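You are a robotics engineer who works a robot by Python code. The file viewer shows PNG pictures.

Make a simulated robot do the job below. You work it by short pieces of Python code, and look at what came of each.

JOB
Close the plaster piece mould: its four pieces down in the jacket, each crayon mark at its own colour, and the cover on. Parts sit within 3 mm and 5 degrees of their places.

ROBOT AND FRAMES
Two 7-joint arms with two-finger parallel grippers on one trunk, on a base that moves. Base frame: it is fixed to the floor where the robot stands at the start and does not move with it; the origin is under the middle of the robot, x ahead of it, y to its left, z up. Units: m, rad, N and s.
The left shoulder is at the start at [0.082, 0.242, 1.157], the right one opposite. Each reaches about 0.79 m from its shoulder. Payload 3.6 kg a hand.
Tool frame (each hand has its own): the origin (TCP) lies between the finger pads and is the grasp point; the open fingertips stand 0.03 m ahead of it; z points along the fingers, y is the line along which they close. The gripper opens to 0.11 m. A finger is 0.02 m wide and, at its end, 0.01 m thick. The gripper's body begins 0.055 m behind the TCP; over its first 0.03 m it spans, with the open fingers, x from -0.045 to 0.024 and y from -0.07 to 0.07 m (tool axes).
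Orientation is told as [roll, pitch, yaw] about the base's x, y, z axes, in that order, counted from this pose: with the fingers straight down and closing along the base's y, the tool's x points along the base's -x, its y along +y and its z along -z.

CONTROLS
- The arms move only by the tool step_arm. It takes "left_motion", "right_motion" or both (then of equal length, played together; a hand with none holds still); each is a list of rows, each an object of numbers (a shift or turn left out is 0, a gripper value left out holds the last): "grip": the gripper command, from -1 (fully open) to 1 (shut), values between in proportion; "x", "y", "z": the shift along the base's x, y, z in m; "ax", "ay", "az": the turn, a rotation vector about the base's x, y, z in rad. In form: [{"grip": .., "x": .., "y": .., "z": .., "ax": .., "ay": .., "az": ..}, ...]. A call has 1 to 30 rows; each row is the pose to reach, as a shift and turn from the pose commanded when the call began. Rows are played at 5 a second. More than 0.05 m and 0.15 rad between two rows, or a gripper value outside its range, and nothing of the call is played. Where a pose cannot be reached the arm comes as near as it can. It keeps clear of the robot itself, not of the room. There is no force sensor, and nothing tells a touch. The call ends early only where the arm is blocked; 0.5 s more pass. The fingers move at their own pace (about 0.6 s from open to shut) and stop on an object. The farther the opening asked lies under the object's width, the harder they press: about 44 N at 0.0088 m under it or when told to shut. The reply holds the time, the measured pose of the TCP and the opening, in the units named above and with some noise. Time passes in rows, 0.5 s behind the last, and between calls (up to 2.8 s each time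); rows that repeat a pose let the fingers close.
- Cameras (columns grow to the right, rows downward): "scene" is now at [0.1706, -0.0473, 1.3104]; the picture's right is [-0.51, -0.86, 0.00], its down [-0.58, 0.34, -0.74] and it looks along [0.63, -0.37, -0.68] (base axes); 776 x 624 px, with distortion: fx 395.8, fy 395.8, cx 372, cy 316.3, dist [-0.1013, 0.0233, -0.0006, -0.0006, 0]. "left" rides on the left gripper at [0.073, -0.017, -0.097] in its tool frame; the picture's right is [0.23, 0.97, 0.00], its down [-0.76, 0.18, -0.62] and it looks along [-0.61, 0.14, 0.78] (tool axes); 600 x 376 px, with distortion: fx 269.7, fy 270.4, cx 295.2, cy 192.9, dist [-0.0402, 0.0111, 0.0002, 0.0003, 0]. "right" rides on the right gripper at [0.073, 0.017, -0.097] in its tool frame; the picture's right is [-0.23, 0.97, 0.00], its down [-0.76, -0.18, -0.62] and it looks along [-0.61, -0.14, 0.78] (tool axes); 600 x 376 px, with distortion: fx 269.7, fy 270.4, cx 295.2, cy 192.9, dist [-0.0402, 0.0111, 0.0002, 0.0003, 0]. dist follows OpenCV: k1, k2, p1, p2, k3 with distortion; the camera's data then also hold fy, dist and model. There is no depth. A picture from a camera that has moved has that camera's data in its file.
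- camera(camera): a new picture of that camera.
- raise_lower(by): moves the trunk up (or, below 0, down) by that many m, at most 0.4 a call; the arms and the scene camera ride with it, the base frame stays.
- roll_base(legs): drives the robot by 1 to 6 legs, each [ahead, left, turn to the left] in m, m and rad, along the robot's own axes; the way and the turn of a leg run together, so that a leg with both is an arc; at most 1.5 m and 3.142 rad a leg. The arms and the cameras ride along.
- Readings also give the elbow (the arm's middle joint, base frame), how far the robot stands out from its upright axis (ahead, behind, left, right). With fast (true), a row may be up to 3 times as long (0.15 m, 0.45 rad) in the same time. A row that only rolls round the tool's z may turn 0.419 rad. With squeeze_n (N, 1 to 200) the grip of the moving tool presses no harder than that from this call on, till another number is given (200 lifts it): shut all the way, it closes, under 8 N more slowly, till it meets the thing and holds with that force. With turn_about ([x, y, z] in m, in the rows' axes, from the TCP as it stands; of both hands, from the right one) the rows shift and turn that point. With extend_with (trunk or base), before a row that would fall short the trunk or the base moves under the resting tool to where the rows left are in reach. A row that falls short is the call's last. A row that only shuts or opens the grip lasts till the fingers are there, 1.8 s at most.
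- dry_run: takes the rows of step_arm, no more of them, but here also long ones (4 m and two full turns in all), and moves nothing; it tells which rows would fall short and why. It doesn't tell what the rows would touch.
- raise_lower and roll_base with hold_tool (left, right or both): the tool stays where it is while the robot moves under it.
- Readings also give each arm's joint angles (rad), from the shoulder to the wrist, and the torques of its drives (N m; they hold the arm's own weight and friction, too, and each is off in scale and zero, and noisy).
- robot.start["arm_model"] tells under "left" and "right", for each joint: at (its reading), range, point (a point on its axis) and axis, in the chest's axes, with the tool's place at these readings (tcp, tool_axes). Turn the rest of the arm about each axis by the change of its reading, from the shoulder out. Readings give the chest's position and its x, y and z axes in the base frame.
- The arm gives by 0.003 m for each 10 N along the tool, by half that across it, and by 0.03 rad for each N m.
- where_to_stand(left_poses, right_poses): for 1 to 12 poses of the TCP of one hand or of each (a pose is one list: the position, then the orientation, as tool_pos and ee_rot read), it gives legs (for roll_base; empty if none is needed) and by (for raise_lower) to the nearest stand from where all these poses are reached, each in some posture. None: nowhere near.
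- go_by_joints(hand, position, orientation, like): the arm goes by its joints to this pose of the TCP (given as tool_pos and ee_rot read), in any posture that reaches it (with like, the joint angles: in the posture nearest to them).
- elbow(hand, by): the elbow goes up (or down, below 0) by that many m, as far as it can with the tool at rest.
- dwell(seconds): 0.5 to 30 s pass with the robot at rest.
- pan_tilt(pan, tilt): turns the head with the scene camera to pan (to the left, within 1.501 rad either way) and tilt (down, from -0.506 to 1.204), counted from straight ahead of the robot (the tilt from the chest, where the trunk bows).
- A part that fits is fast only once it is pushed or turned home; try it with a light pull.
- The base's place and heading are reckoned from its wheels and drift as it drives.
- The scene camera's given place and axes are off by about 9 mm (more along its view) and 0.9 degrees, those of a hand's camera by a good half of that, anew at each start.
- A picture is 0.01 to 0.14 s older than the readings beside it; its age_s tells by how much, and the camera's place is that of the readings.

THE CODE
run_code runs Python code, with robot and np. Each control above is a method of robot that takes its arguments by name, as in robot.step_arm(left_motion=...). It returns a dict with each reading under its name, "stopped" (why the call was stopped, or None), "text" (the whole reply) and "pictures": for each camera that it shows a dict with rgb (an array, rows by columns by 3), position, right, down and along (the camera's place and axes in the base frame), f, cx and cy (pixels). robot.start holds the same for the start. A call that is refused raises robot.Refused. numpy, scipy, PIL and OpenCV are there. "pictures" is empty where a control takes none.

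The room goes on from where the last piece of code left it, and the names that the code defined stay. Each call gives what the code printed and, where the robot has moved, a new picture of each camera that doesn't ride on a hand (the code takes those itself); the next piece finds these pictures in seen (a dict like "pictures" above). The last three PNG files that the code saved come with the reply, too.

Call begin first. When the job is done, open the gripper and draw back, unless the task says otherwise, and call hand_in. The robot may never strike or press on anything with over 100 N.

Request:
begin()

```text
The code runs in /workdir/runs/start0.
time_s: 0.0
left_tool_pos: [0.4117, -0.0252, 1.1473]
left_ee_rot: [-0.002, 0.0, 0.002]
left_width: 0.1099
left_joint angles: [2.32, 0.138, -1.655, 1.595, 2.749, -1.899, 2.04]
left_joint torques: [11.05, 4.92, 7.77, -2.32, 0.0, 0.1, -0.05]
left_elbow: [0.3451, 0.2562, 1.3254]
right_tool_pos: [0.3014, -0.367, 1.1427]
right_ee_rot: [0.001, -0.002, 0.002]
right_width: 0.11
right_joint angles: [0.532, 2.424, -0.136, 2.267, 2.861, -1.571, 0.826]
right_joint torques: [1.95, 5.68, 5.27, -3.16, 0.0, 0.08, -0.04]
right_elbow: [0.0231, -0.45, 1.3832]
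trunk travel left (down, up): [-0.273, 0.49]
robot x, y, heading: [0.0004, 0.0021, -0.002]
stands out: [0.469, 0.27, 0.312, 0.525]
chest position: [0.0636, -0.0005, 1.1605]
chest axes: [[0.9849, 0.0, -0.1731], [0.0, 1.0, 0.0002], [0.1731, -0.0002, 0.9849]]
head pan, tilt: [-0.532, 0.742]
at 0 s; pictures: scene
```

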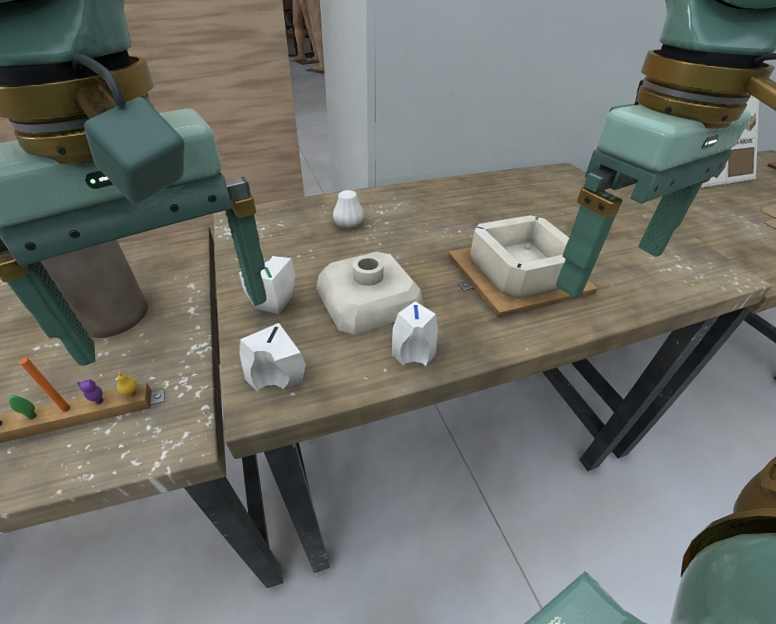

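```python
from PIL import Image
import cv2, json
print(robot.start.keys())
print(robot.start['arm_model'])
p=robot.start['pictures']['scene']
print({k:v for k,v in p.items() if k!='rgb'})
def save(p,name,scale=1,crop=None):
    im=Image.fromarray(p['rgb'] if isinstance(p,dict) else p)
    if crop: im=im.crop(crop)
    if scale!=1: im=im.resize((int(im.width*scale),int(im.height*scale)),Image.LANCZOS)
    im.save(name)
save(p,'s.png',3,(200,160,620,420))
r=robot.camera(camera='left'); print(r.keys()); L=r['pictures']['left']; save(L,'l.png',2)
print({k:v for k,v in L.items() if k!='rgb'})
r=robot.camera(camera='right'); R=r['pictures']['right']; save(R,'r.png',2)
print({k:v for k,v in R.items() if k!='rgb'})
```

```text
dict_keys(['stopped', 'text', 'time_s', 'left_tool_pos', 'left_ee_rot', 'left_width', 'left_joint angles', 'left_joint torques', 'left_elbow', 'right_tool_pos', 'right_ee_rot', 'right_width', 'right_joint angles', 'right_joint torques', 'right_elbow', 'trunk travel left (down, up)', 'robot x, y, heading', 'stands out', 'chest position', 'chest axes', 'head pan, tilt', 'pictures', 'arm_model'])
{'left': {'at': [2.31919, 0.13788, -1.65475, 1.59523, 2.74907, -1.89857, 2.04064], 'range': [[-1.15192, 2.96706], [-0.40143, 2.56563], [-2.56563, 2.56563], [0.03491, 2.51327], [-2.86234, 2.86234], [-2.86234, 2.86234], [-3.00197, 3.00197]], 'point': [[0.0195, 0.1739, 0.0002], [0.0195, 0.2419, 0.0002], [0.0874, 0.2548, 0.0633], [0.2504, 0.256, 0.2115], [0.2845, 0.1681, 0.2326], [0.3119, -0.0258, 0.2356], [0.3214, -0.0258, 0.1815]], 'axis': [[0.0, -1.0, 0.0002], [-0.6808, 0.0001, 0.7325], [-0.7255, -0.1376, -0.6743], [0.67, 0.0829, -0.7378], [-0.1396, 0.9901, -0.0155], [-0.8473, 0.3914, 0.359], [-0.173, 0.0, 0.9849]], 'slides': [False, False, False, False, False, False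, False], 'tcp': [0.3447, -0.0258, 0.0485], 'tool_axes': [[-0.9849, -0.0009, -0.173], [-0.0009, 1.0, -0.0002], [0.173, 0.0, -0.9849]]}, 'right': {'at': [0.53233, 2.42426, -0.13596, 2.26753, 2.8599, -1.57097, 0.82537], 'range': [[-1.15192, 2.96706], [-0.40143, 2.56563], [-2.56563, 2.56563], [0.03491, 2.51327], [-2.86234, 2.86234], [-2.86234, 2.86234], [-3.00197, 3.00197]], 'point': [[0.0194, -0.1735, 0.0002], [0.0194, -0.2415, 0.0002], [-0.0164, -0.303, 0.061], [-0.0738, -0.4496, 0.2152], [0.0206, -0.4345, 0.2295], [0.2037, -0.3673, 0.212], [0.2132, -0.3672, 0.1578]], 'axis': [[0.0, -1.0, 0.0002], [-0.8614, -0.0001, -0.508], [-0.3828, -0.6573, 0.6492], [-0.2141, 0.7467, 0.6297], [0.9349, 0.3434, -0.0894], [0.7138, -0.5864, -0.3828], [0.173, 0.0006, -0.9849]], 'slides': [False, False, False, False, False, False, False], 'tcp': [0.2366, -0.3671, 0.0248], 'tool_axes': [[-0.9849, -0.0009, -0.173], [-0.001, 1.0, 0.0005], [0.173, 0.0006, -0.9849]]}}
{'position': array([ 0.1706, -0.0473,  1.3104]), 'right': array([-5.081e-01, -8.613e-01,  1.000e-04]), 'down': array([-0.5822,  0.3434, -0.737 ]), 'along': array([ 0.6347, -0.3745, -0.6759]), 'f': 395.8, 'cx': 372.0, 'cy': 316.3, 'fy': 395.8, 'dist': array([-0.1013,  0.0233, -0.0006, -0.0006,  0.    ]), 'model': 'radial', 'age_s': 0.043}
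dict_keys(['stopped', 'text', 'taken', 'pictures'])
{'position': array([ 0.3386, -0.0423,  1.2453]), 'right': array([-0.2266,  0.9739, -0.    ]), 'down': array([0.7612, 0.1772, 0.6238]), 'along': array([ 0.6076,  0.1413, -0.7816]), 'f': 269.7, 'cx': 295.2, 'cy': 192.9, 'fy': 270.4, 'dist': array([-0.0402,  0.0111,  0.0002,  0.0003,  0.    ]), 'model': 'radial', 'age_s': 0.027}
{'position': array([ 0.2277, -0.3496,  1.2411]), 'right': array([ 2.268e-01,  9.739e-01, -6.000e-04]), 'down': array([ 0.763 , -0.1772,  0.6216]), 'along': array([ 0.6053, -0.1414, -0.7834]), 'f': 269.7, 'cx': 295.2, 'cy': 192.9, 'fy': 270.4, 'dist': array([-0.0402,  0.0111,  0.0002,  0.0003,  0.    ]), 'model': 'radial', 'age_s': 0.037}
at 0 s; pictures: s.png, l.png, r.png
```

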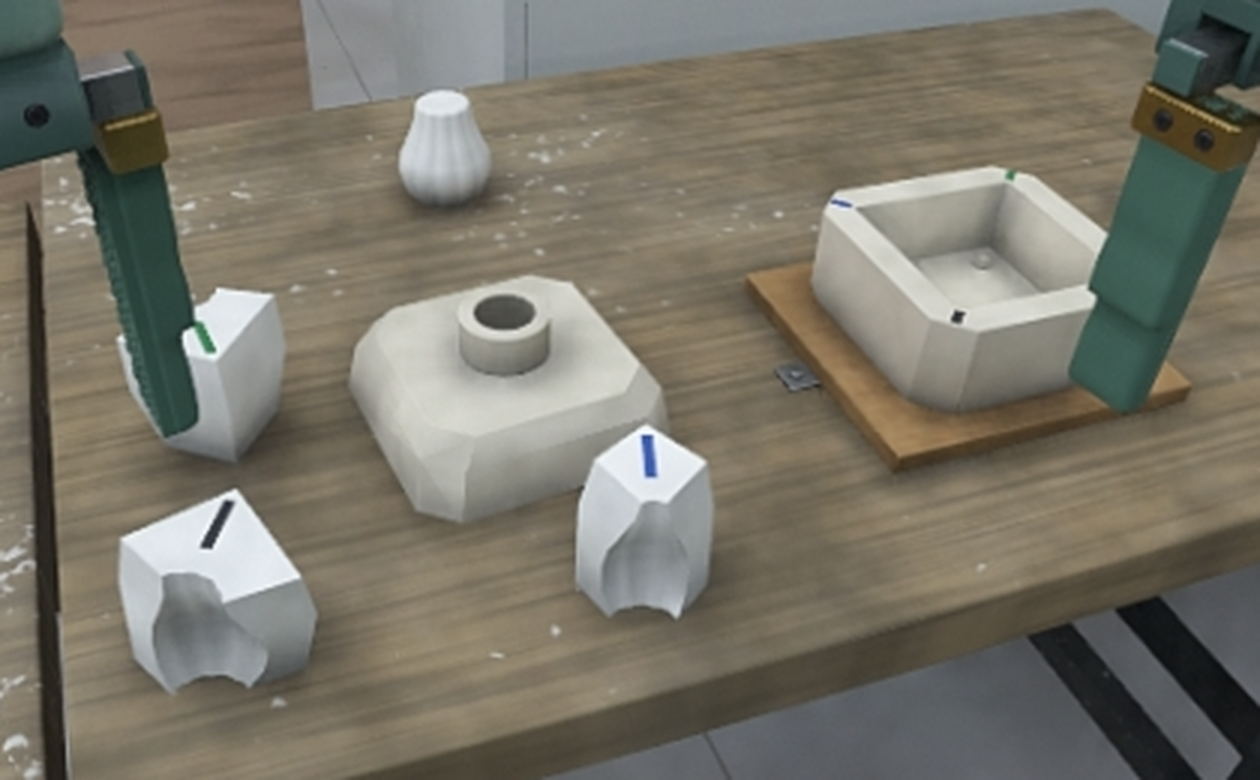

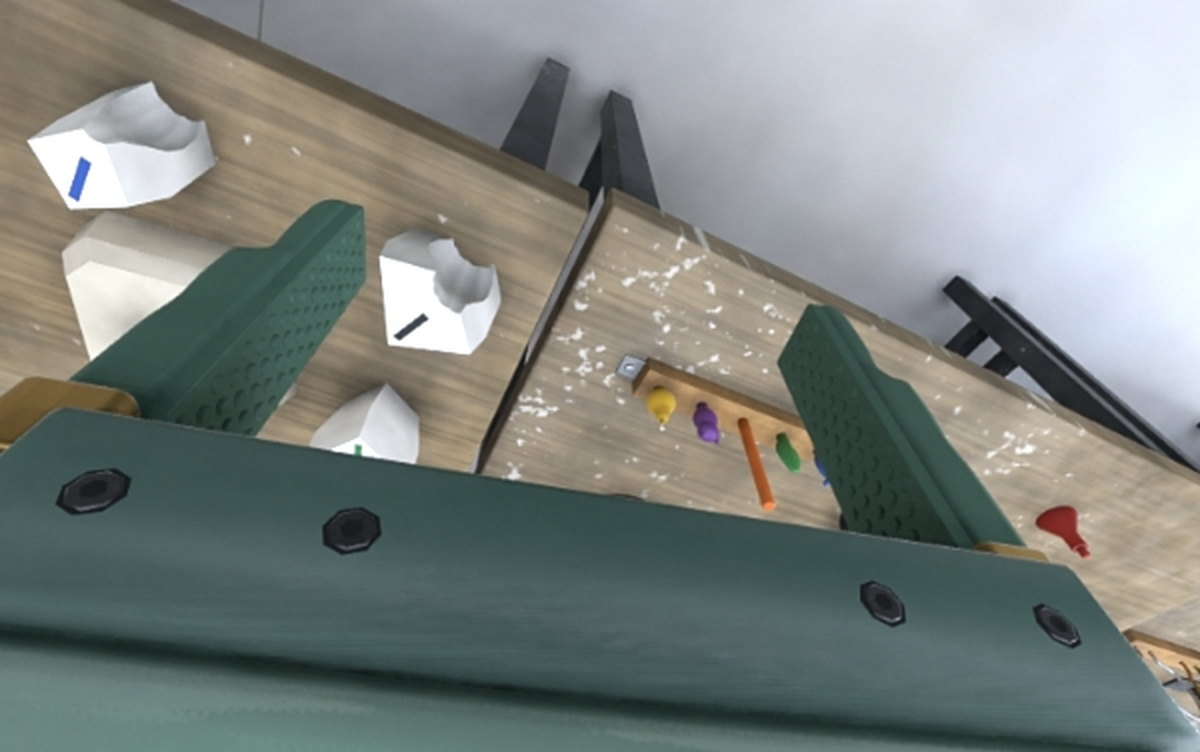

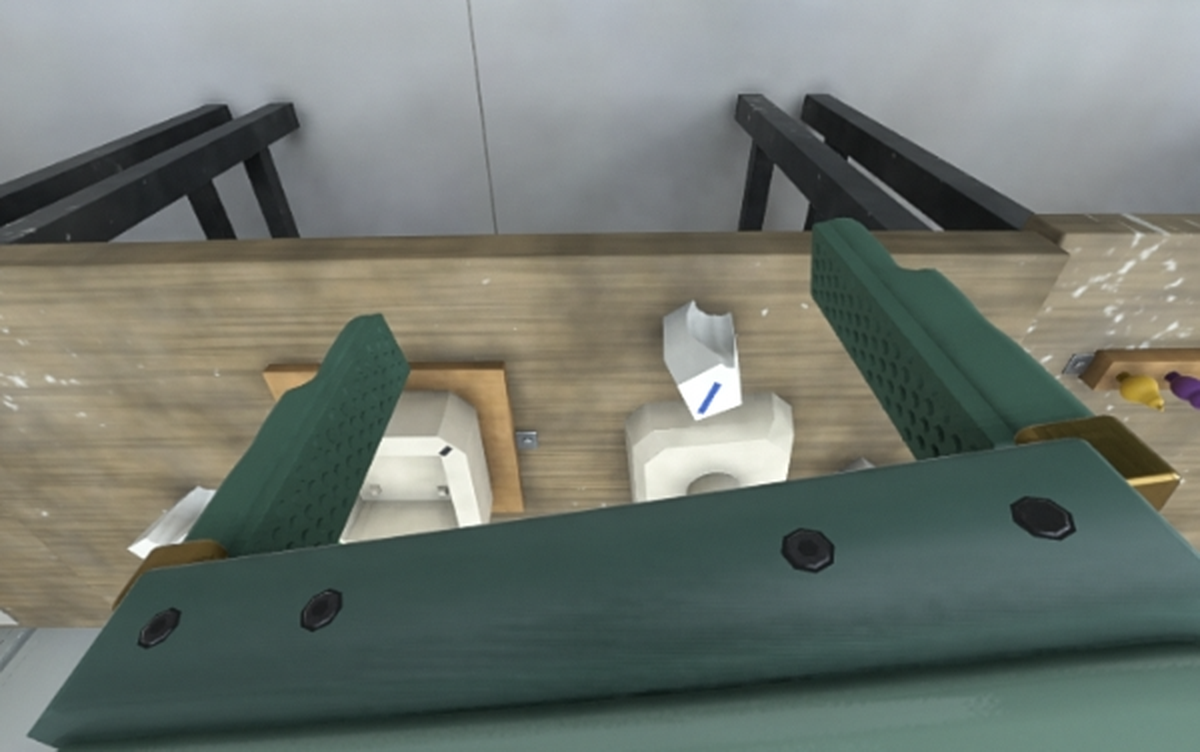

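```python
from scipy.spatial.transform import Rotation as Rot
np.set_printoptions(precision=4,suppress=True,linewidth=160)
def Kof(p): return np.array([[p['f'],0,p['cx']],[0,p.get('fy',p['f']),p['cy']],[0,0,1.]])
def Rof(p):
    M=np.array([p['right'],p['down'],p['along']]).T
    u,s,vt=np.linalg.svd(M); return u@vt
def ray(p,uv):
    n=cv2.undistortPointsIter(np.array([[uv]],float),Kof(p),np.array(p['dist'],float),None,None,(3,50,1e-9))[0,0]
    d=Rof(p)@np.array([n[0],n[1],1.]); return np.array(p['position']),d/np.linalg.norm(d)
def onz(p,uv,z):
    o,d=ray(p,uv); return o+d*(z-o[2])/d[2]
def proj(p,X):
    X=np.atleast_2d(X).astype(float); c=(X-p['position'])@Rof(p)
    uv,_=cv2.projectPoints(c,np.zeros(3),np.zeros(3),Kof(p),np.array(p['dist'],float)); return uv[:,0]
def tri(obs):
    A=np.zeros((3,3));b=np.zeros(3)
    for p,uv in obs:
        o,d=ray(p,uv);M=np.eye(3)-np.outer(d,d);A+=M;b+=M@o
    X=np.linalg.solve(A,b)
    return X,[np.round(proj(p,X)[0]-uv,1) for p,uv in obs]
S=robot.start['pictures']['scene']
print('blue mark',tri([(S,(416,312)),(L,(39.5,89.5)),(R,(354.5,199))]))
print('black jacket',tri([(S,(519,265.5)),(R,(222.5,225.5))]))
print('bracket',tri([(S,(465,285.5)),(R,(263.5,219.5))]))
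print('bracket2',tri([(S,(157,397)),(R,(539,182)),(L,(315,183.5))]))
print('black',tri([(S,(272.5,335)),(L,(205.5,163.5))]))
```

```text
blue mark (array([ 0.5061, -0.3206,  0.9234]), [array([0.4, 1.6]), array([-1.1,  1.3]), array([0.4, 0.3])])
black jacket (array([ 0.5131, -0.5402,  0.9255]), [array([0.3, 0.7]), array([0.1, 0.8])])
bracket (array([ 0.5875, -0.4994,  0.847 ]), [array([0.4, 1.1]), array([0.2, 1.1])])
bracket2 (array([0.6502, 0.0662, 0.8059]), [array([-1.7,  2.7]), array([0.9, 0.2]), array([-2.6,  0.7])])
black (array([ 0.5598, -0.1194,  0.9332]), [array([-1.4,  1.1]), array([-1.7,  0.2])])
at 0 s; pictures: none, as the robot has not moved
```

```python
R0=np.diag([-1.,1,-1])
def rpy2R(e): return Rot.from_euler('xyz',e).as_matrix()@R0
def R2rpy(R): return Rot.from_matrix(R@R0.T).as_euler('xyz')
state={}
def upd(r):
    for k,v in r.items():
        if k not in('pictures','text'): state[k]=v
    return r
upd(robot.start)
def pose(h): return np.array(state[h+'_tool_pos']),rpy2R(state[h+'_ee_rot'])
cmd={h:pose(h) for h in('left','right')}
def rows_to(h,P,R,step=0.04,astep=0.12,grip=None):
    p0,Q0=cmd[h]
    d=np.array(P)-p0; rv=Rot.from_matrix(R@Q0.T).as_rotvec()
    n=int(max(1,np.ceil(np.linalg.norm(d)/step),np.ceil(np.linalg.norm(rv)/astep)))
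    return d,rv,n
def move(h,P=None,R=None,step=0.04,astep=0.12,grip=None,hold=0,quiet=False,**kw):
    P=cmd[h][0] if P is None else np.array(P,float); R=cmd[h][1] if R is None else R
    while True:
        d,rv,n=rows_to(h,P,R,step,astep)
        m=min(n,30-hold)
        rows=[]
        for i in list(range(1,m+1))+[m]*hold:
            a=d*i/n;b=rv*i/n
            row=dict(x=a[0],y=a[1],z=a[2],ax=b[0],ay=b[1],az=b[2])
            row={k:float(v) for k,v in row.items()}
            if grip is not None: row['grip']=grip
            rows.append(row)
        r=upd(robot.step_arm(**{h+'_motion':rows},**kw))
        cmd[h]=(cmd[h][0]+d*m/n,Rot.from_rotvec(rv*m/n).as_matrix()@cmd[h][1])
        pp,QQ=pose(h)
        e=pp-cmd[h][0]; er=Rot.from_matrix(QQ@cmd[h][1].T).as_rotvec()
        if r['stopped']:
            print('STOPPED',r['stopped']); print(r['text']); cmd[h]=(pp,QQ); return r
        if m==n: break
    if not quiet: print(h,'pos',pp,'rpy',np.array(state[h+'_ee_rot']),'err',e,er,'w',state[h+'_width'])
    return r
def cam(c):
    return robot.camera(camera=c)['pictures'][c]
r=move('left',[0.35,0.25,1.17]); print(r['text'])
r=upd(robot.pan_tilt(pan=-0.9,tilt=0.65)); print(r['text'])
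```

```text
left pos [0.3642 0.1912 1.1623] rpy [-0.002 -0.006  0.001] err [ 0.0142 -0.0588 -0.0077] [ 0.    -0.006 -0.001] w 0.1099
time_s: 2.0
left_tool_pos: [0.3642, 0.1912, 1.1623]
left_ee_rot: [-0.002, -0.006, 0.001]
left_width: 0.1099
left_joint angles: [2.693, 0.803, -1.972, 2.115, 2.859, -1.869, 1.765]
left_joint torques: [8.27, -4.46, 6.26, -2.62, 0.02, 0.07, 0.0]
left_elbow: [0.2299, 0.4481, 1.3414]
left hand out of reach, approached as far as the arm can: row 7 (row 7: joint 5 at its end (1 is at the shoulder); short by 0.024 m and 0.0 rad)
right_tool_pos: [0.3013, -0.3666, 1.143]
right_ee_rot: [0.001, -0.002, 0.002]
right_width: 0.11
right_joint angles: [0.532, 2.426, -0.134, 2.265, 2.862, -1.573, 0.826]
right_joint torques: [2.47, 6.03, 4.78, -3.34, -0.03, 0.11, 0.0]
right_elbow: [0.0292, -0.4513, 1.3846]
left joints allow a turn about the tool's z of: [4.887, -1.222]
trunk travel left (down, up): [-0.273, 0.49]
robot x, y, heading: [0.0004, 0.0021, -0.002]
stands out: [0.417, 0.27, 0.519, 0.525]
chest position: [0.0633, -0.0002, 1.16]
chest axes: [[0.9849, 0.0001, -0.1731], [-0.0001, 1.0, -0.0001], [0.1731, 0.0001, 0.9849]]
head pan, tilt: [-0.532, 0.742]
time_s: 3.3
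left_tool_pos: [0.3646, 0.1909, 1.1621]
left_ee_rot: [0.0, -0.006, -0.001]
left_width: 0.1099
left_joint angles: [2.693, 0.803, -1.97, 2.115, 2.859, -1.869, 1.765]
left_joint torques: [7.93, -3.11, 6.54, -3.1, 0.01, 0.07, -0.07]
left_elbow: [0.2309, 0.4478, 1.3421]
right_tool_pos: [0.3017, -0.3668, 1.1428]
right_ee_rot: [0.001, 0.0, 0.002]
right_width: 0.11
right_joint angles: [0.532, 2.426, -0.134, 2.265, 2.862, -1.573, 0.826]
right_joint torques: [2.08, 5.88, 5.38, -3.41, 0.0, 0.01, -0.01]
right_elbow: [0.0292, -0.4513, 1.3846]
trunk travel left (down, up): [-0.273, 0.49]
robot x, y, heading: [0.0004, 0.0021, -0.002]
stands out: [0.418, 0.27, 0.519, 0.525]
chest position: [0.0637, -0.0004, 1.16]
chest axes: [[0.9848, 0.0, -0.1736], [0.0, 1.0, 0.0001], [0.1736, -0.0001, 0.9848]]
head pan, tilt: [-0.901, 0.648]
at 3 s; pictures: scene
```

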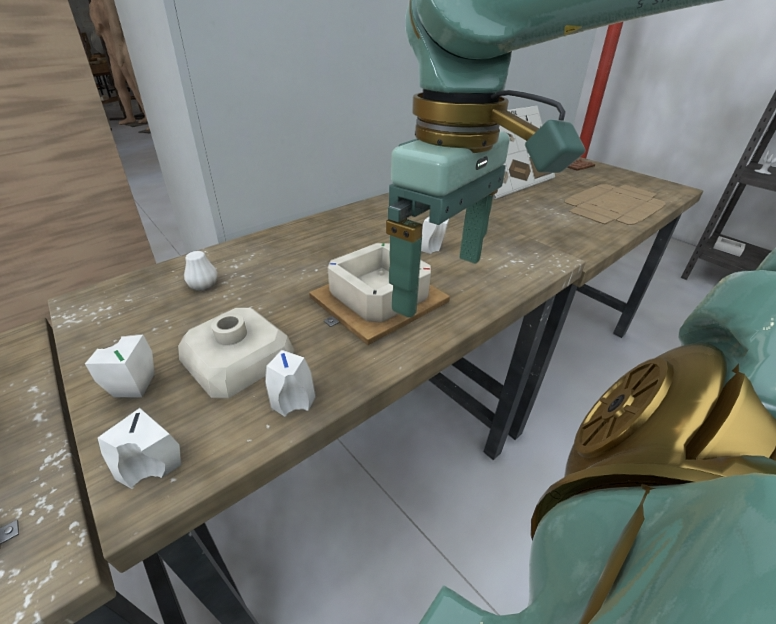

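```python
cmd['left']=pose('left')
S2=seen['scene']
save(S2,'s.png',3,(280,190,480,350))
zt=0.845
for n,uv in dict(e1=(120,570),e2=(581,266),e3=(49,302)).items(): print(n,onz(S2,uv,zt))
for n,uv in dict(e1=(229,445),e2=(765,286)).items(): print(n,onz(S,uv,zt))
for n,uv in dict(black=(134,422),green=(118,355),blue=(285,360),cover=(228,322),jb=(332,264),jk=(375,292),jr=(426,268),red=(433,218)).items(): print(n,onz(S2,uv,0.925))
print('vase',onz(S2,(200,285),0.85))
```

```text
e1 [ 0.4681 -0.0224  0.845 ]
e2 [ 0.2629 -1.0489  0.845 ]
e3 [ 1.135  -0.1605  0.845 ]
e1 [ 0.4881 -0.0178  0.845 ]
e2 [ 0.2683 -1.0642  0.845 ]
black [ 0.5716 -0.1251  0.925 ]
green [ 0.7148 -0.1685  0.925 ]
blue [ 0.5077 -0.3234  0.925 ]
cover [ 0.6493 -0.3249  0.925 ]
jb [ 0.6448 -0.5697  0.925 ]
jk [ 0.5149 -0.5436  0.925 ]
jr [ 0.4889 -0.6735  0.925 ]
red [ 0.6068 -0.8947  0.925 ]
vase [ 0.909  -0.4128  0.85  ]
at 3 s; pictures: s.png
```

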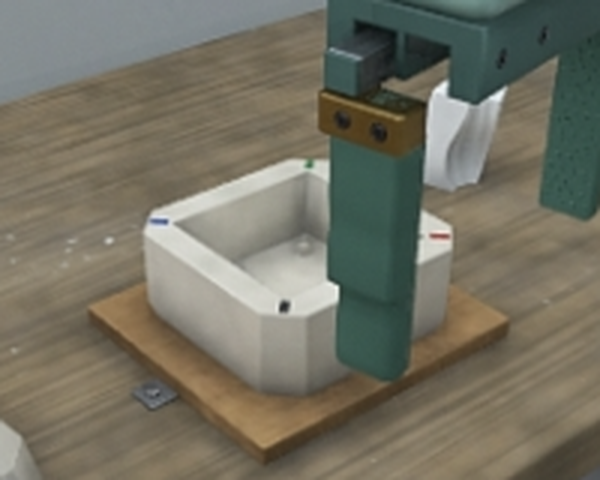

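```python
def sync():
    for h in('left','right'): cmd[h]=pose(h)
r=upd(robot.roll_base(legs=[[0,0,-0.202],[0.12,-0.30,0]])); print(r['text']); sync()
r=upd(robot.pan_tilt(pan=-0.1,tilt=0.7))
```

```text
time_s: 6.3
left_tool_pos: [0.4524, -0.1934, 1.1617]
left_ee_rot: [0.0, -0.008, -0.195]
left_width: 0.1099
left_joint angles: [2.693, 0.803, -1.972, 2.115, 2.859, -1.869, 1.765]
left_joint torques: [7.51, -3.45, 6.8, -2.5, -0.02, 0.17, -0.09]
left_elbow: [0.3686, 0.083, 1.3411]
right_tool_pos: [0.2807, -0.7284, 1.1443]
right_ee_rot: [0.0, 0.002, -0.197]
right_width: 0.11
right_joint angles: [0.532, 2.426, -0.134, 2.265, 2.862, -1.573, 0.826]
right_joint torques: [1.75, 5.99, 5.41, -3.28, -0.05, 0.09, 0.06]
right_elbow: [-0.0009, -0.7556, 1.3837]
trunk travel left (down, up): [-0.273, 0.491]
robot x, y, heading: [0.0541, -0.3075, -0.195]
stands out: [0.417, 0.3, 0.52, 0.524]
chest position: [0.1201, -0.3222, 1.1595]
chest axes: [[0.9658, -0.193, -0.1733], [0.1959, 0.9806, -0.0008], [0.1701, -0.0331, 0.9849]]
head pan, tilt: [-0.901, 0.648]
at 8 s; pictures: scene
```

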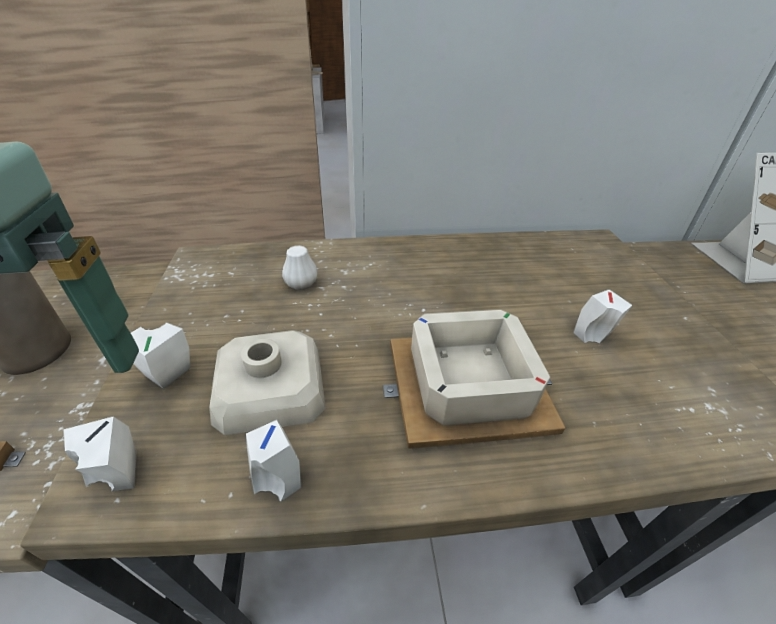

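```python
S3=seen['scene']
print({k:v for k,v in S3.items() if k!='rgb'})
save(S3,'a.png',4,(40,300,340,510))
save(S3,'b.png',4,(370,270,670,460))
for n,uv in dict(black=(97,432),green=(148,343),blue=(268,436),cover=(260,352),jb=(423,320),jk=(441,388),jr=(541,380),jg=(506,315),red=(611,297)).items(): print(n,onz(S3,uv,0.925))
```

```text
{'position': array([ 0.2379, -0.3562,  1.3139]), 'right': array([-0.2931, -0.9561,  0.    ]), 'down': array([-0.6161,  0.1889, -0.7647]), 'along': array([ 0.7311, -0.2241, -0.6444]), 'f': 395.8, 'cx': 372.0, 'cy': 316.3, 'fy': 395.8, 'dist': array([-0.1013,  0.0233, -0.0006, -0.0006,  0.    ]), 'model': 'radial', 'age_s': 0.021}
black [ 0.5714 -0.1194  0.925 ]
green [ 0.7168 -0.1624  0.925 ]
blue [ 0.512  -0.3167  0.925 ]
cover [ 0.6511 -0.3203  0.925 ]
jb [ 0.6482 -0.5626  0.925 ]
jk [ 0.5193 -0.5336  0.925 ]
jr [ 0.4912 -0.6644  0.925 ]
jg [ 0.6212 -0.6909  0.925 ]
red [ 0.6091 -0.8912  0.925 ]
at 8 s; pictures: a.png, b.png
```

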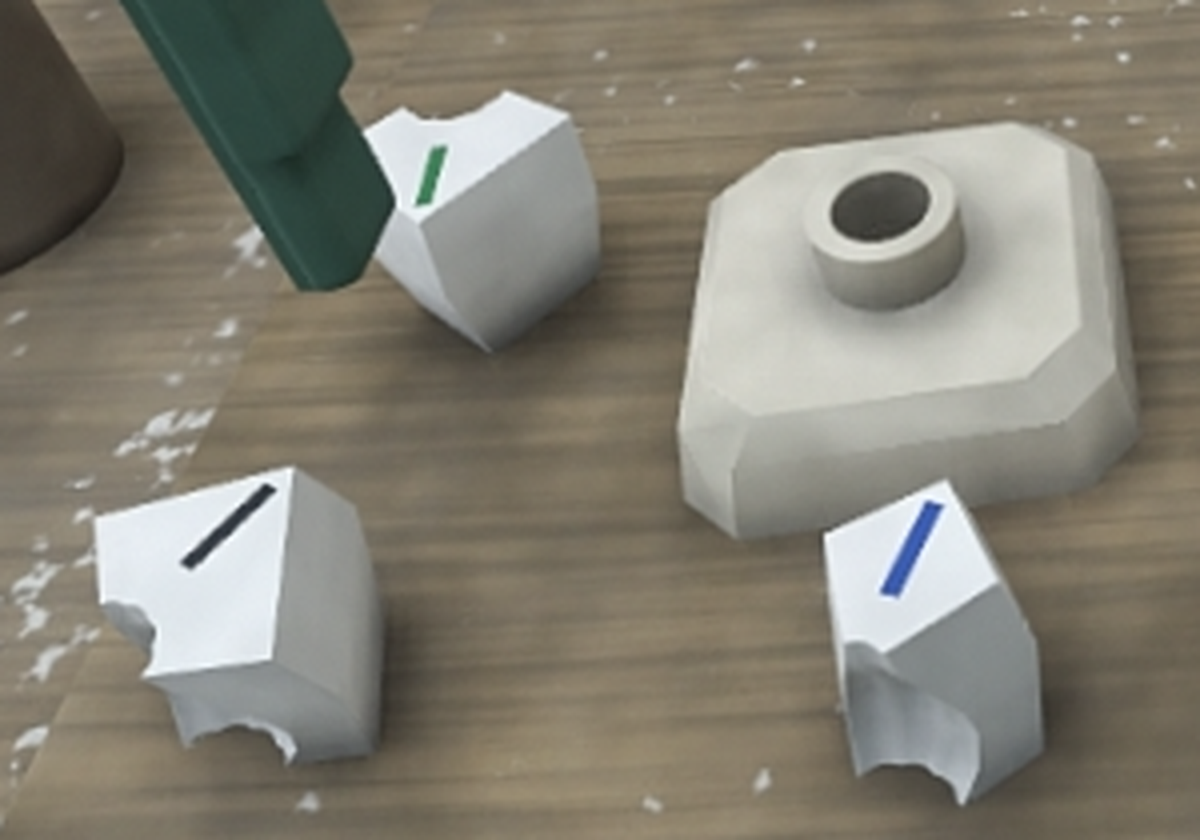

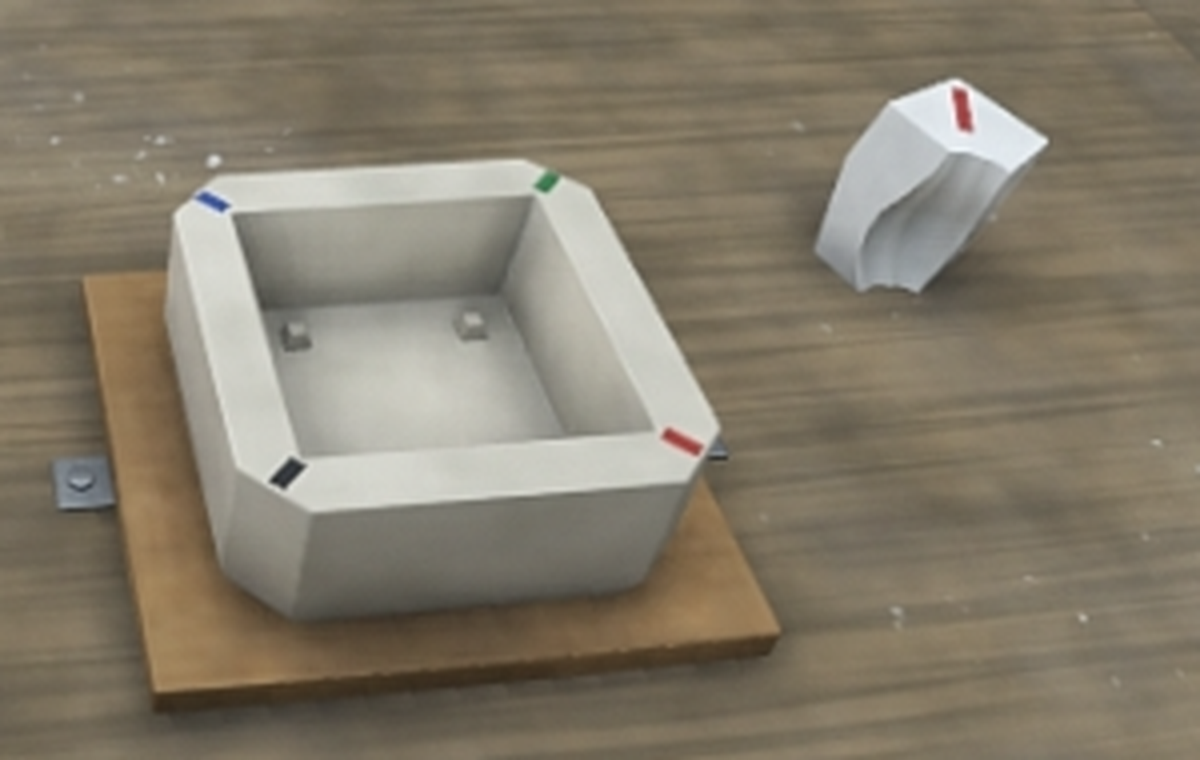

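```python
AM=robot.start['arm_model']
def fk(h,q,full=False):
    m=AM[h]; T=np.eye(4); pts=[]; axs=[]
    for i in range(7):
        a=np.array(m['axis'][i]);a=a/np.linalg.norm(a);p=np.array(m['point'][i])
        pts.append(T[:3,:3]@p+T[:3,3]); axs.append(T[:3,:3]@a)
        Ri=Rot.from_rotvec(a*(q[i]-m['at'][i])).as_matrix()
        Ti=np.eye(4);Ti[:3,:3]=Ri;Ti[:3,3]=p-Ri@p
        T=T@Ti
    C=np.array(state['chest axes']).T; c=np.array(state['chest position'])
    P=C@(T[:3,:3]@np.array(m['tcp'])+T[:3,3])+c
    Rr=C@T[:3,:3]@np.array(m['tool_axes']).T
    if full: return P,Rr,np.array(pts)@C.T+c,np.array(axs)@C.T
    return P,Rr
for h in('left','right'):
    P,Rr=fk(h,state[h+'_joint angles']); print(P,R2rpy(Rr),pose(h)[0])
from scipy.optimize import least_squares
def ik(h,P,Rr,q0,w=0.002,margin=0.03):
    rg=np.array(AM[h]['range']); lo=rg[:,0]+margin; hi=rg[:,1]-margin
    q0=np.clip(q0,lo+1e-4,hi-1e-4)
    def f(q):
        p,Q=fk(h,q); return np.r_[p-P,0.2*Rot.from_matrix(Q@Rr.T).as_rotvec(),w*(q-q0)]
    s=least_squares(f,q0,bounds=(lo,hi)); return s.x,np.linalg.norm(s.fun[:6])
def down(yaw,pitch=0,roll=0): return Rot.from_euler('z',yaw).as_matrix()@Rot.from_euler('xy',[roll,pitch]).as_matrix()@R0
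def dry(h,P,Rr):
    d,rv,n=rows_to(h,P,Rr,0.04,0.12); n=min(n,30)
    rows=[dict(zip(('x','y','z','ax','ay','az'),map(float,np.r_[d,rv]*i/n))) for i in range(1,n+1)]
    return robot.dry_run(**{h+'_motion':rows})['text']
J0=np.array([0.570,-0.613,0.925])
print(dry('right',[0.56,-0.61,1.03],down(-0.2)))
rng=np.random.default_rng(0)
for k in range(12):
    rg=np.array(AM['right']['range'])
    q,e=ik('right',np.array([0.57,-0.613,0.93]),down(-0.2),rng.uniform(rg[:,0],rg[:,1]))
    if e<2e-3: print(q,fk('right',q,True)[2][3])
```

```text
[ 0.4515 -0.1952  1.1625] [-0.0016 -0.0083 -0.1963] [ 0.4531 -0.195   1.1611]
[ 0.2801 -0.73    1.1434] [-0.0006 -0.0003 -0.1974] [ 0.2794 -0.7298  1.1438]
every row is in reach
[ 1.1311  0.3704 -0.6612  1.4756  2.7246  2.8323  2.5245] [ 0.323  -0.7085  1.0035]
[ 1.7468  0.606  -1.6886  1.4763 -2.098   1.7507 -2.8094] [ 0.3279 -0.7683  1.153 ]
[ 2.011   0.5298 -2.1101  1.4768 -1.6947  1.4254 -2.7156] [ 0.3343 -0.7514  1.2156]
[ 2.2344  0.3388 -2.5356  1.4761 -1.1957  1.0978 -2.7617] [ 0.3437 -0.7043  1.2758]
[ 1.543   0.5995 -1.3747  1.4757  2.0608 -2.0024  1.5198] [ 0.3247 -0.7661  1.1066]
at 8 s; pictures: scene
```

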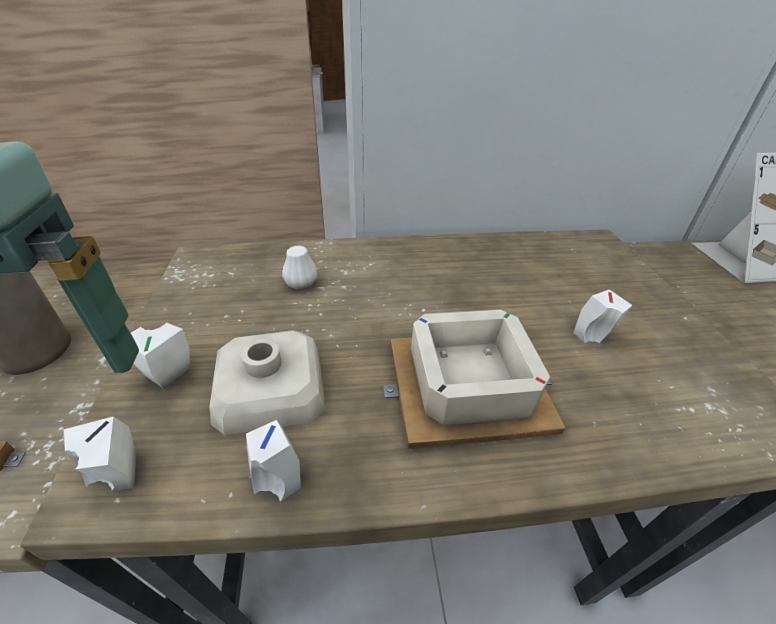

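```python
import pickle
views={}
def shot(h,name,scale=2,show=True):
    r=robot.camera(camera=h); p=dict(r['pictures'][h]); p['hand']=h
    if h!='scene':
        p['tp']=pose(h)[0]; p['tR']=pose(h)[1]; p['cp']=cmd[h][0].copy(); p['cR']=cmd[h][1].copy()
    views[name]=p
    if show: save(p,name+'.png',scale)
    return p
r=move('right',[0.57,-0.613,1.04],down(-0.2)); print(r['text'])
p=shot('right','j0')
```

```text
right pos [ 0.5683 -0.6146  1.0369] rpy [ 0.003  0.005 -0.197] err [-0.0017 -0.0016 -0.0031] [0.0039 0.0043 0.003 ] w 0.11
time_s: 10.1
left_tool_pos: [0.454, -0.1958, 1.1624]
left_ee_rot: [-0.001, -0.006, -0.198]
left_width: 0.1099
left_joint angles: [2.716, 0.801, -1.969, 2.108, 2.883, -1.885, 1.768]
left_joint torques: [7.77, -4.14, 6.9, -2.94, -0.04, 0.11, -0.04]
left_elbow: [0.3703, 0.0834, 1.3358]
right_tool_pos: [0.5683, -0.6146, 1.0369]
right_ee_rot: [0.003, 0.005, -0.197]
right_width: 0.11
right_joint angles: [-1.0, 2.562, 1.216, 1.468, 2.466, -1.784, 1.37]
right_joint torques: [10.71, 1.6, 8.15, -1.73, -0.02, 0.11, -0.05]
right_elbow: [0.3212, -0.7608, 1.2472]
right joints allow a turn about the tool's z of: [1.571, -4.363]
trunk travel left (down, up): [-0.273, 0.491]
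robot x, y, heading: [0.0541, -0.3071, -0.195]
stands out: [0.615, 0.3, 0.518, 0.465]
chest position: [0.1243, -0.3232, 1.1537]
chest axes: [[0.9644, -0.1929, -0.1808], [0.1962, 0.9806, 0.0003], [0.1772, -0.0358, 0.9835]]
head pan, tilt: [-0.099, 0.7]
at 10 s; pictures: scene, j0.png
```

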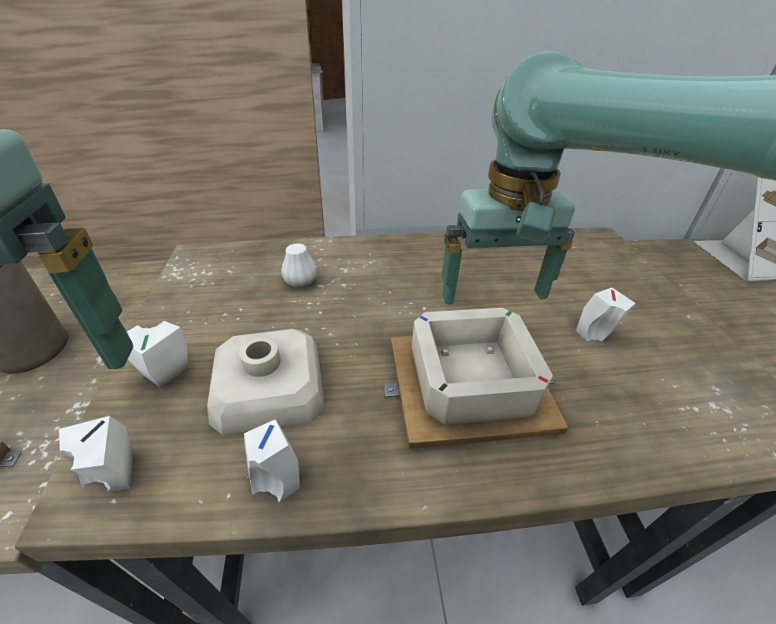

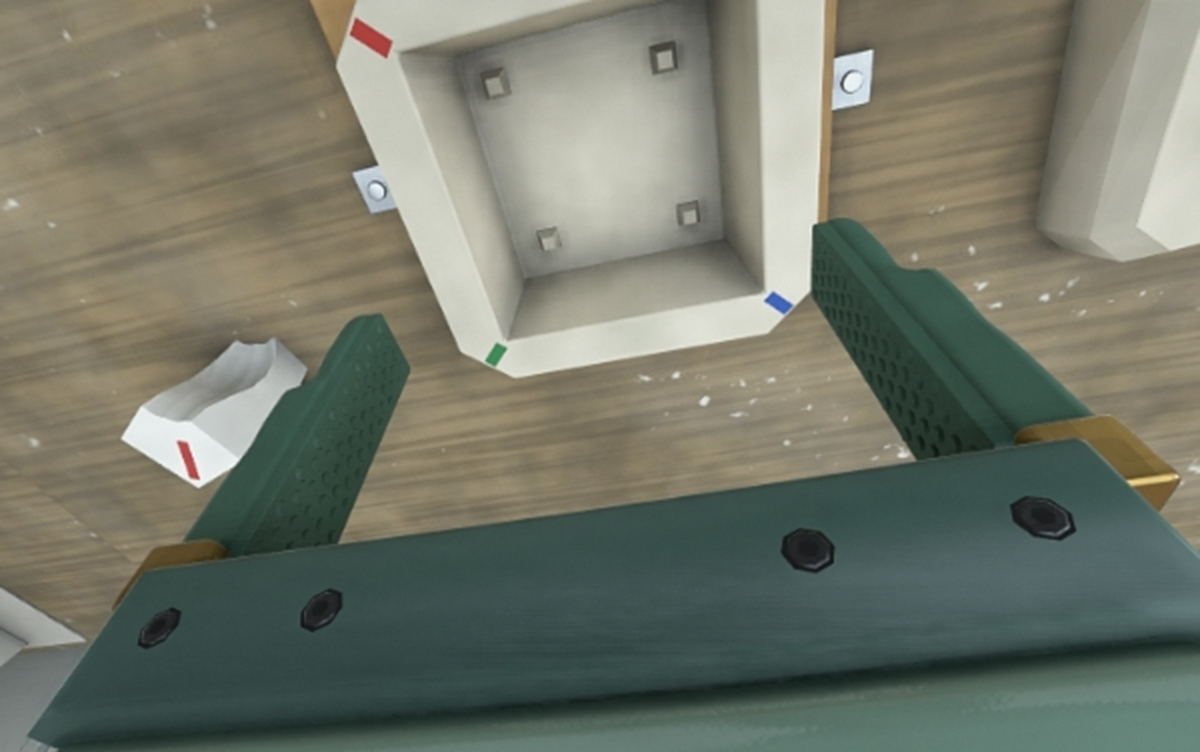

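```python
for i in range(3):
    r=robot.camera(camera='right'); p=r['pictures']['right']; print(p['position'],p['along'],p['right'],r['text'][:200])
def viewpose(C,yaw,z,back=0.035,pitch=0):
    f=np.array([np.cos(yaw),np.sin(yaw),0]); P=np.array([C[0],C[1],z])-back*f
    return P,down(yaw,pitch)
for i,(yaw,z) in enumerate([(-0.2,1.05),(0.7,1.03),(-1.1,1.03),(-1.9,1.05)]):
    r=move('right',*viewpose(J0,yaw,z),hold=2)
    p=shot('right','j%d'%(i+1),show=False); print(state['right_joint angles'])
def mosaic(names,fn,scale=1,cols=2,crop=None):
    ims=[views[n]['rgb'] if isinstance(n,str) else n for n in names]
    if crop: ims=[im[crop[1]:crop[3],crop[0]:crop[2]] for im in ims]
    while len(ims)%cols: ims.append(np.zeros_like(ims[0]))
    save(np.vstack([np.hstack(ims[i:i+cols]) for i in range(0,len(ims),cols)]),fn,scale)
mosaic(['j1','j2','j3','j4'],'m.png')
```

```text
[ 0.5024 -0.5845  1.1349] [ 0.5638 -0.2563 -0.7851] [ 0.4134  0.9105 -0.0004] taken
[ 0.5024 -0.5845  1.1349] [ 0.5638 -0.2563 -0.7851] [ 0.4134  0.9105 -0.0004] taken
[ 0.5024 -0.5845  1.1349] [ 0.5638 -0.2563 -0.7851] [ 0.4134  0.9105 -0.0004] taken
right pos [ 0.5339 -0.6083  1.0478] rpy [ 0.001  0.    -0.197] err [-0.0018 -0.0023 -0.0022] [ 0.001  -0.0002  0.003 ] w 0.11
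[-0.997, 2.491, 1.237, 1.634, 2.438, -1.778, 1.464]
right pos [ 0.5423 -0.6366  1.0293] rpy [ 0.003 -0.001  0.704] err [-0.0009 -0.0011 -0.0007] [0.0029 0.0012 0.004 ] w 0.11
[-1.047, 2.454, 1.222, 1.583, 2.389, -1.752, 0.473]
right pos [ 0.5536 -0.5837  1.0284] rpy [ 0.001 -0.003 -1.099] err [-0.0005 -0.0019 -0.0016] [-0.0022 -0.0023  0.001 ] w 0.11
[-1.154, 2.562, 1.382, 1.56, 2.361, -1.845, 2.442]
right pos [ 0.5572 -0.5859  1.0315] rpy [ 0.007  0.004 -1.211] err [-0.0241 -0.006  -0.0185] [ 0.0042 -0.0071  0.689 ] w 0.11
[-1.152, 2.562, 1.395, 1.545, 2.37, -1.857, 2.548]
at 18 s; pictures: scene, m.png
```

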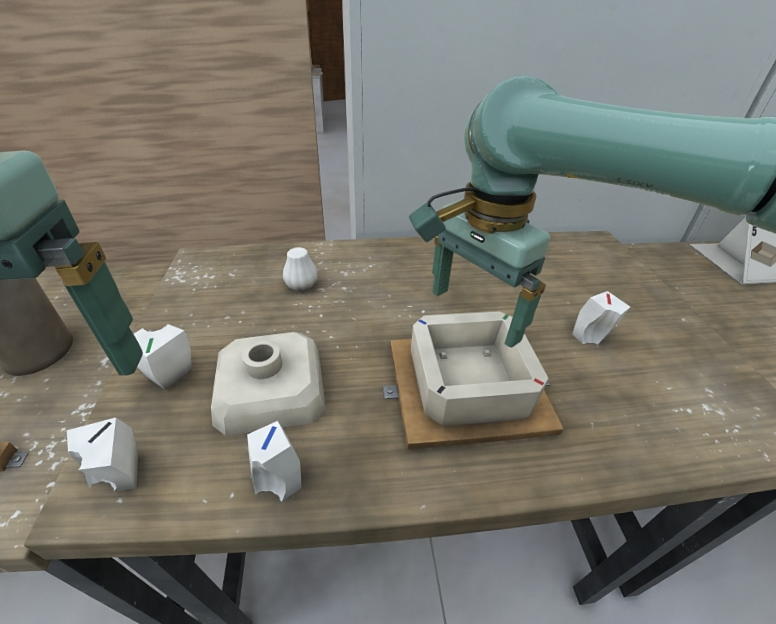

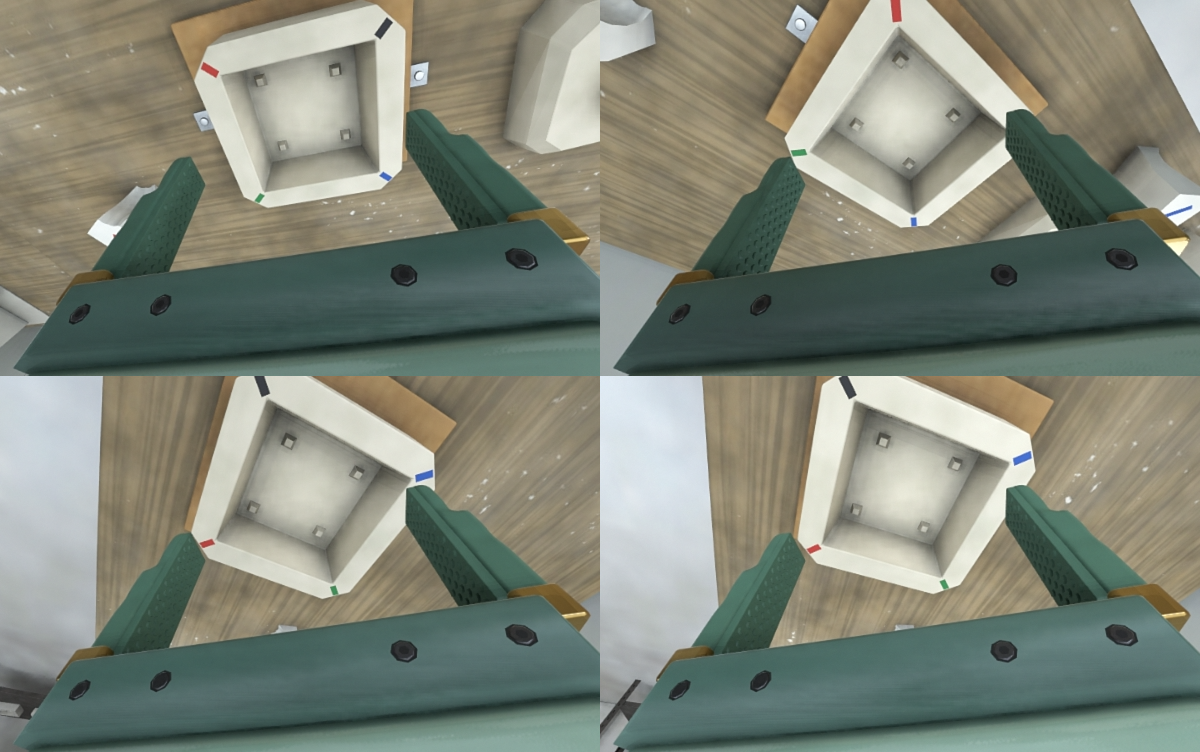

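```python
print(r['text'])
sync()
r=move('right',[0.48,-0.62,1.16],down(-0.2))
q,e=ik('right',np.array([0.48,-0.62,1.16]),down(-0.2),np.array([2.1,0.6,-1.9,1.6,2.4,-1.8,1.4])); print(q,e)
try:
    r=upd(robot.go_by_joints(hand='right',position=[0.48,-0.62,1.16],orientation=[0,0,-0.2],like=list(map(float,q)))); print(r['text'])
except robot.Refused as ex: print('refused',ex)
sync()
```

```text
time_s: 17.8
left_tool_pos: [0.4522, -0.195, 1.1619]
left_ee_rot: [0.0, -0.007, -0.197]
left_width: 0.1099
left_joint angles: [2.679, 0.803, -1.977, 2.121, 2.84, -1.854, 1.758]
left_joint torques: [7.54, -4.22, 6.45, -2.86, -0.08, 0.18, -0.01]
left_elbow: [0.3726, 0.0852, 1.3478]
right_tool_pos: [0.5572, -0.5859, 1.0315]
right_ee_rot: [0.007, 0.004, -1.211]
right_width: 0.11
right_joint angles: [-1.152, 2.562, 1.395, 1.545, 2.37, -1.857, 2.548]
right_joint torques: [10.8, 0.94, 8.49, -1.05, -0.05, 0.15, -0.02]
right_elbow: [0.3237, -0.757, 1.2261]
right hand out of reach, approached as far as the arm can: row 2 (row 2: joint 1, 2 at its end (1 is at the shoulder); short by 0.007 m and 0.122 rad)
right joints allow a turn about the tool's z of: [0.349, -5.585]
trunk travel left (down, up): [-0.277, 0.486]
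robot x, y, heading: [0.054, -0.307, -0.195]
stands out: [0.608, 0.3, 0.519, 0.459]
chest position: [0.118, -0.323, 1.1637]
chest axes: [[0.9666, -0.1932, -0.1686], [0.196, 0.9806, 0.0], [0.1653, -0.033, 0.9857]]
head pan, tilt: [-0.099, 0.7]
right pos [ 0.4793 -0.6182  1.1613] rpy [-0.004 -0.005 -0.195] err [-0.0007  0.0018  0.0013] [-0.0049 -0.0041  0.005 ] w 0.11
[ 2.4631  0.7315 -1.939   1.7097  2.772  -2.0138  1.5701] 1.51439779325915e-05
time_s: 25.6
left_tool_pos: [0.4522, -0.1952, 1.1615]
left_ee_rot: [0.0, -0.006, -0.197]
left_width: 0.1099
left_joint angles: [2.67, 0.805, -1.976, 2.124, 2.831, -1.85, 1.759]
left_joint torques: [8.18, -3.59, 6.25, -3.21, 0.02, 0.06, -0.06]
left_elbow: [0.371, 0.0836, 1.3435]
right_tool_pos: [0.4804, -0.6198, 1.1596]
right_ee_rot: [0.0, 0.001, -0.197]
right_width: 0.11
right_joint angles: [2.428, 0.738, -1.913, 1.717, 2.752, -2.018, 1.581]
right_joint torques: [9.07, -1.7, 7.62, -2.25, 0.01, 0.0, 0.01]
right_elbow: [0.2452, -0.7896, 1.3127]
trunk travel left (down, up): [-0.277, 0.486]
robot x, y, heading: [0.054, -0.307, -0.195]
stands out: [0.528, 0.3, 0.519, 0.505]
chest position: [0.117, -0.3228, 1.1661]
chest axes: [[0.9668, -0.1932, -0.167], [0.196, 0.9806, 0.0002], [0.1638, -0.0329, 0.986]]
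head pan, tilt: [-0.099, 0.7]
at 26 s; pictures: scene
```

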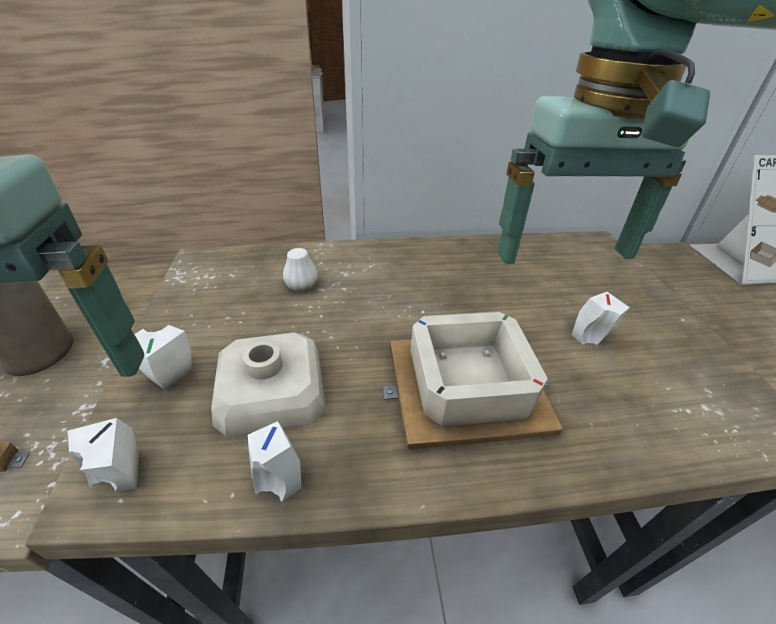

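```python
def move(h,P=None,R=None,step=0.04,astep=0.12,grip=None,hold=0,quiet=False,**kw):
    P=cmd[h][0] if P is None else np.array(P,float); R=cmd[h][1] if R is None else R
    while True:
        d,rv,n=rows_to(h,P,R,step,astep)
        m=min(n,30-hold)
        rows=[]
        for i in list(range(1,m+1))+[m]*hold:
            a=d*i/n;b=rv*i/n
            row=dict(x=a[0],y=a[1],z=a[2],ax=b[0],ay=b[1],az=b[2])
            row={k:float(v) for k,v in row.items()}
            if grip is not None: row['grip']=grip
            rows.append(row)
        r=upd(robot.step_arm(**{h+'_motion':rows},**kw))
        cmd[h]=(cmd[h][0]+d*m/n,Rot.from_rotvec(rv*m/n).as_matrix()@cmd[h][1])
        pp,QQ=pose(h)
        e=pp-cmd[h][0]; er=Rot.from_matrix(QQ@cmd[h][1].T).as_rotvec()
        if r['stopped'] or 'out of reach' in r['text']:
            print('STOPPED/SHORT',r['stopped']); print(r['text']); cmd[h]=(pp,QQ); raise RuntimeError('short')
        if m==n: break
    if not quiet: print(h,'pos',pp,'rpy',np.array(state[h+'_ee_rot']),'err',e*1000,er,'w',state[h+'_width'])
    return r
for i,(yaw,z,back,pit) in enumerate([(-1.1,1.04,0.035,0),(-0.2,1.0,0.0,0.3),(0.6,1.04,0.03,0),(1.4,1.04,0.04,0),(2.2,1.04,0.035,0),(2.95,1.04,0.04,0)]):
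    r=move('right',*viewpose(J0,yaw,z,back,pit),hold=2)
    p=shot('right','j%d'%(i+5),show=False); print(state['right_joint angles'])
mosaic(['j5','j6','j7','j8','j9','j10'],'m.png')
```

```text
right pos [ 0.5539 -0.5809  1.0396] rpy [-0.005 -0.003 -1.103] err [-0.2241  0.9077 -0.4   ] [-0.0049  0.0031 -0.003 ] w 0.11
[2.231, 0.504, -2.082, 1.548, 2.494, -1.613, 2.267]
right pos [ 0.569  -0.6127  1.002 ] rpy [ 0.004  0.301 -0.199] err [-1.   0.3  2. ] [ 0.0039  0.0002 -0.0002] w 0.11
[1.946, 0.431, -1.897, 1.127, 2.73, -2.072, 1.349]
right pos [ 0.5442 -0.6312  1.0425] rpy [ 0.001 -0.003  0.596] err [-1.0399 -1.2607  2.5   ] [ 0.0025 -0.0019 -0.004 ] w 0.11
[1.927, 0.702, -1.62, 1.578, 2.381, -2.011, 0.752]
right pos [ 0.564  -0.653   1.0411] rpy [ 0.004 -0.005  1.396] err [ 0.7987 -0.582   1.1   ] [ 0.0056  0.0031 -0.004 ] w 0.11
[1.798, 0.681, -1.433, 1.454, 2.361, -2.173, -0.054]
right pos [ 0.5898 -0.6399  1.0401] rpy [ 0.001 -0.003  2.197] err [-0.7975  1.3974  0.1   ] [ 0.0018  0.0026 -0.003 ] w 0.11
[1.693, 0.562, -1.255, 1.314, 2.318, -2.33, -0.801]
right pos [ 0.6083 -0.6196  1.0402] rpy [-0.001 -0.004  2.949] err [-0.9681  1.0169  0.2   ] [ 0.0017  0.0037 -0.001 ] w 0.11
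[1.62, 0.438, -1.096, 1.21, 2.286, -2.491, -1.468]
at 39 s; pictures: scene, m.png
```

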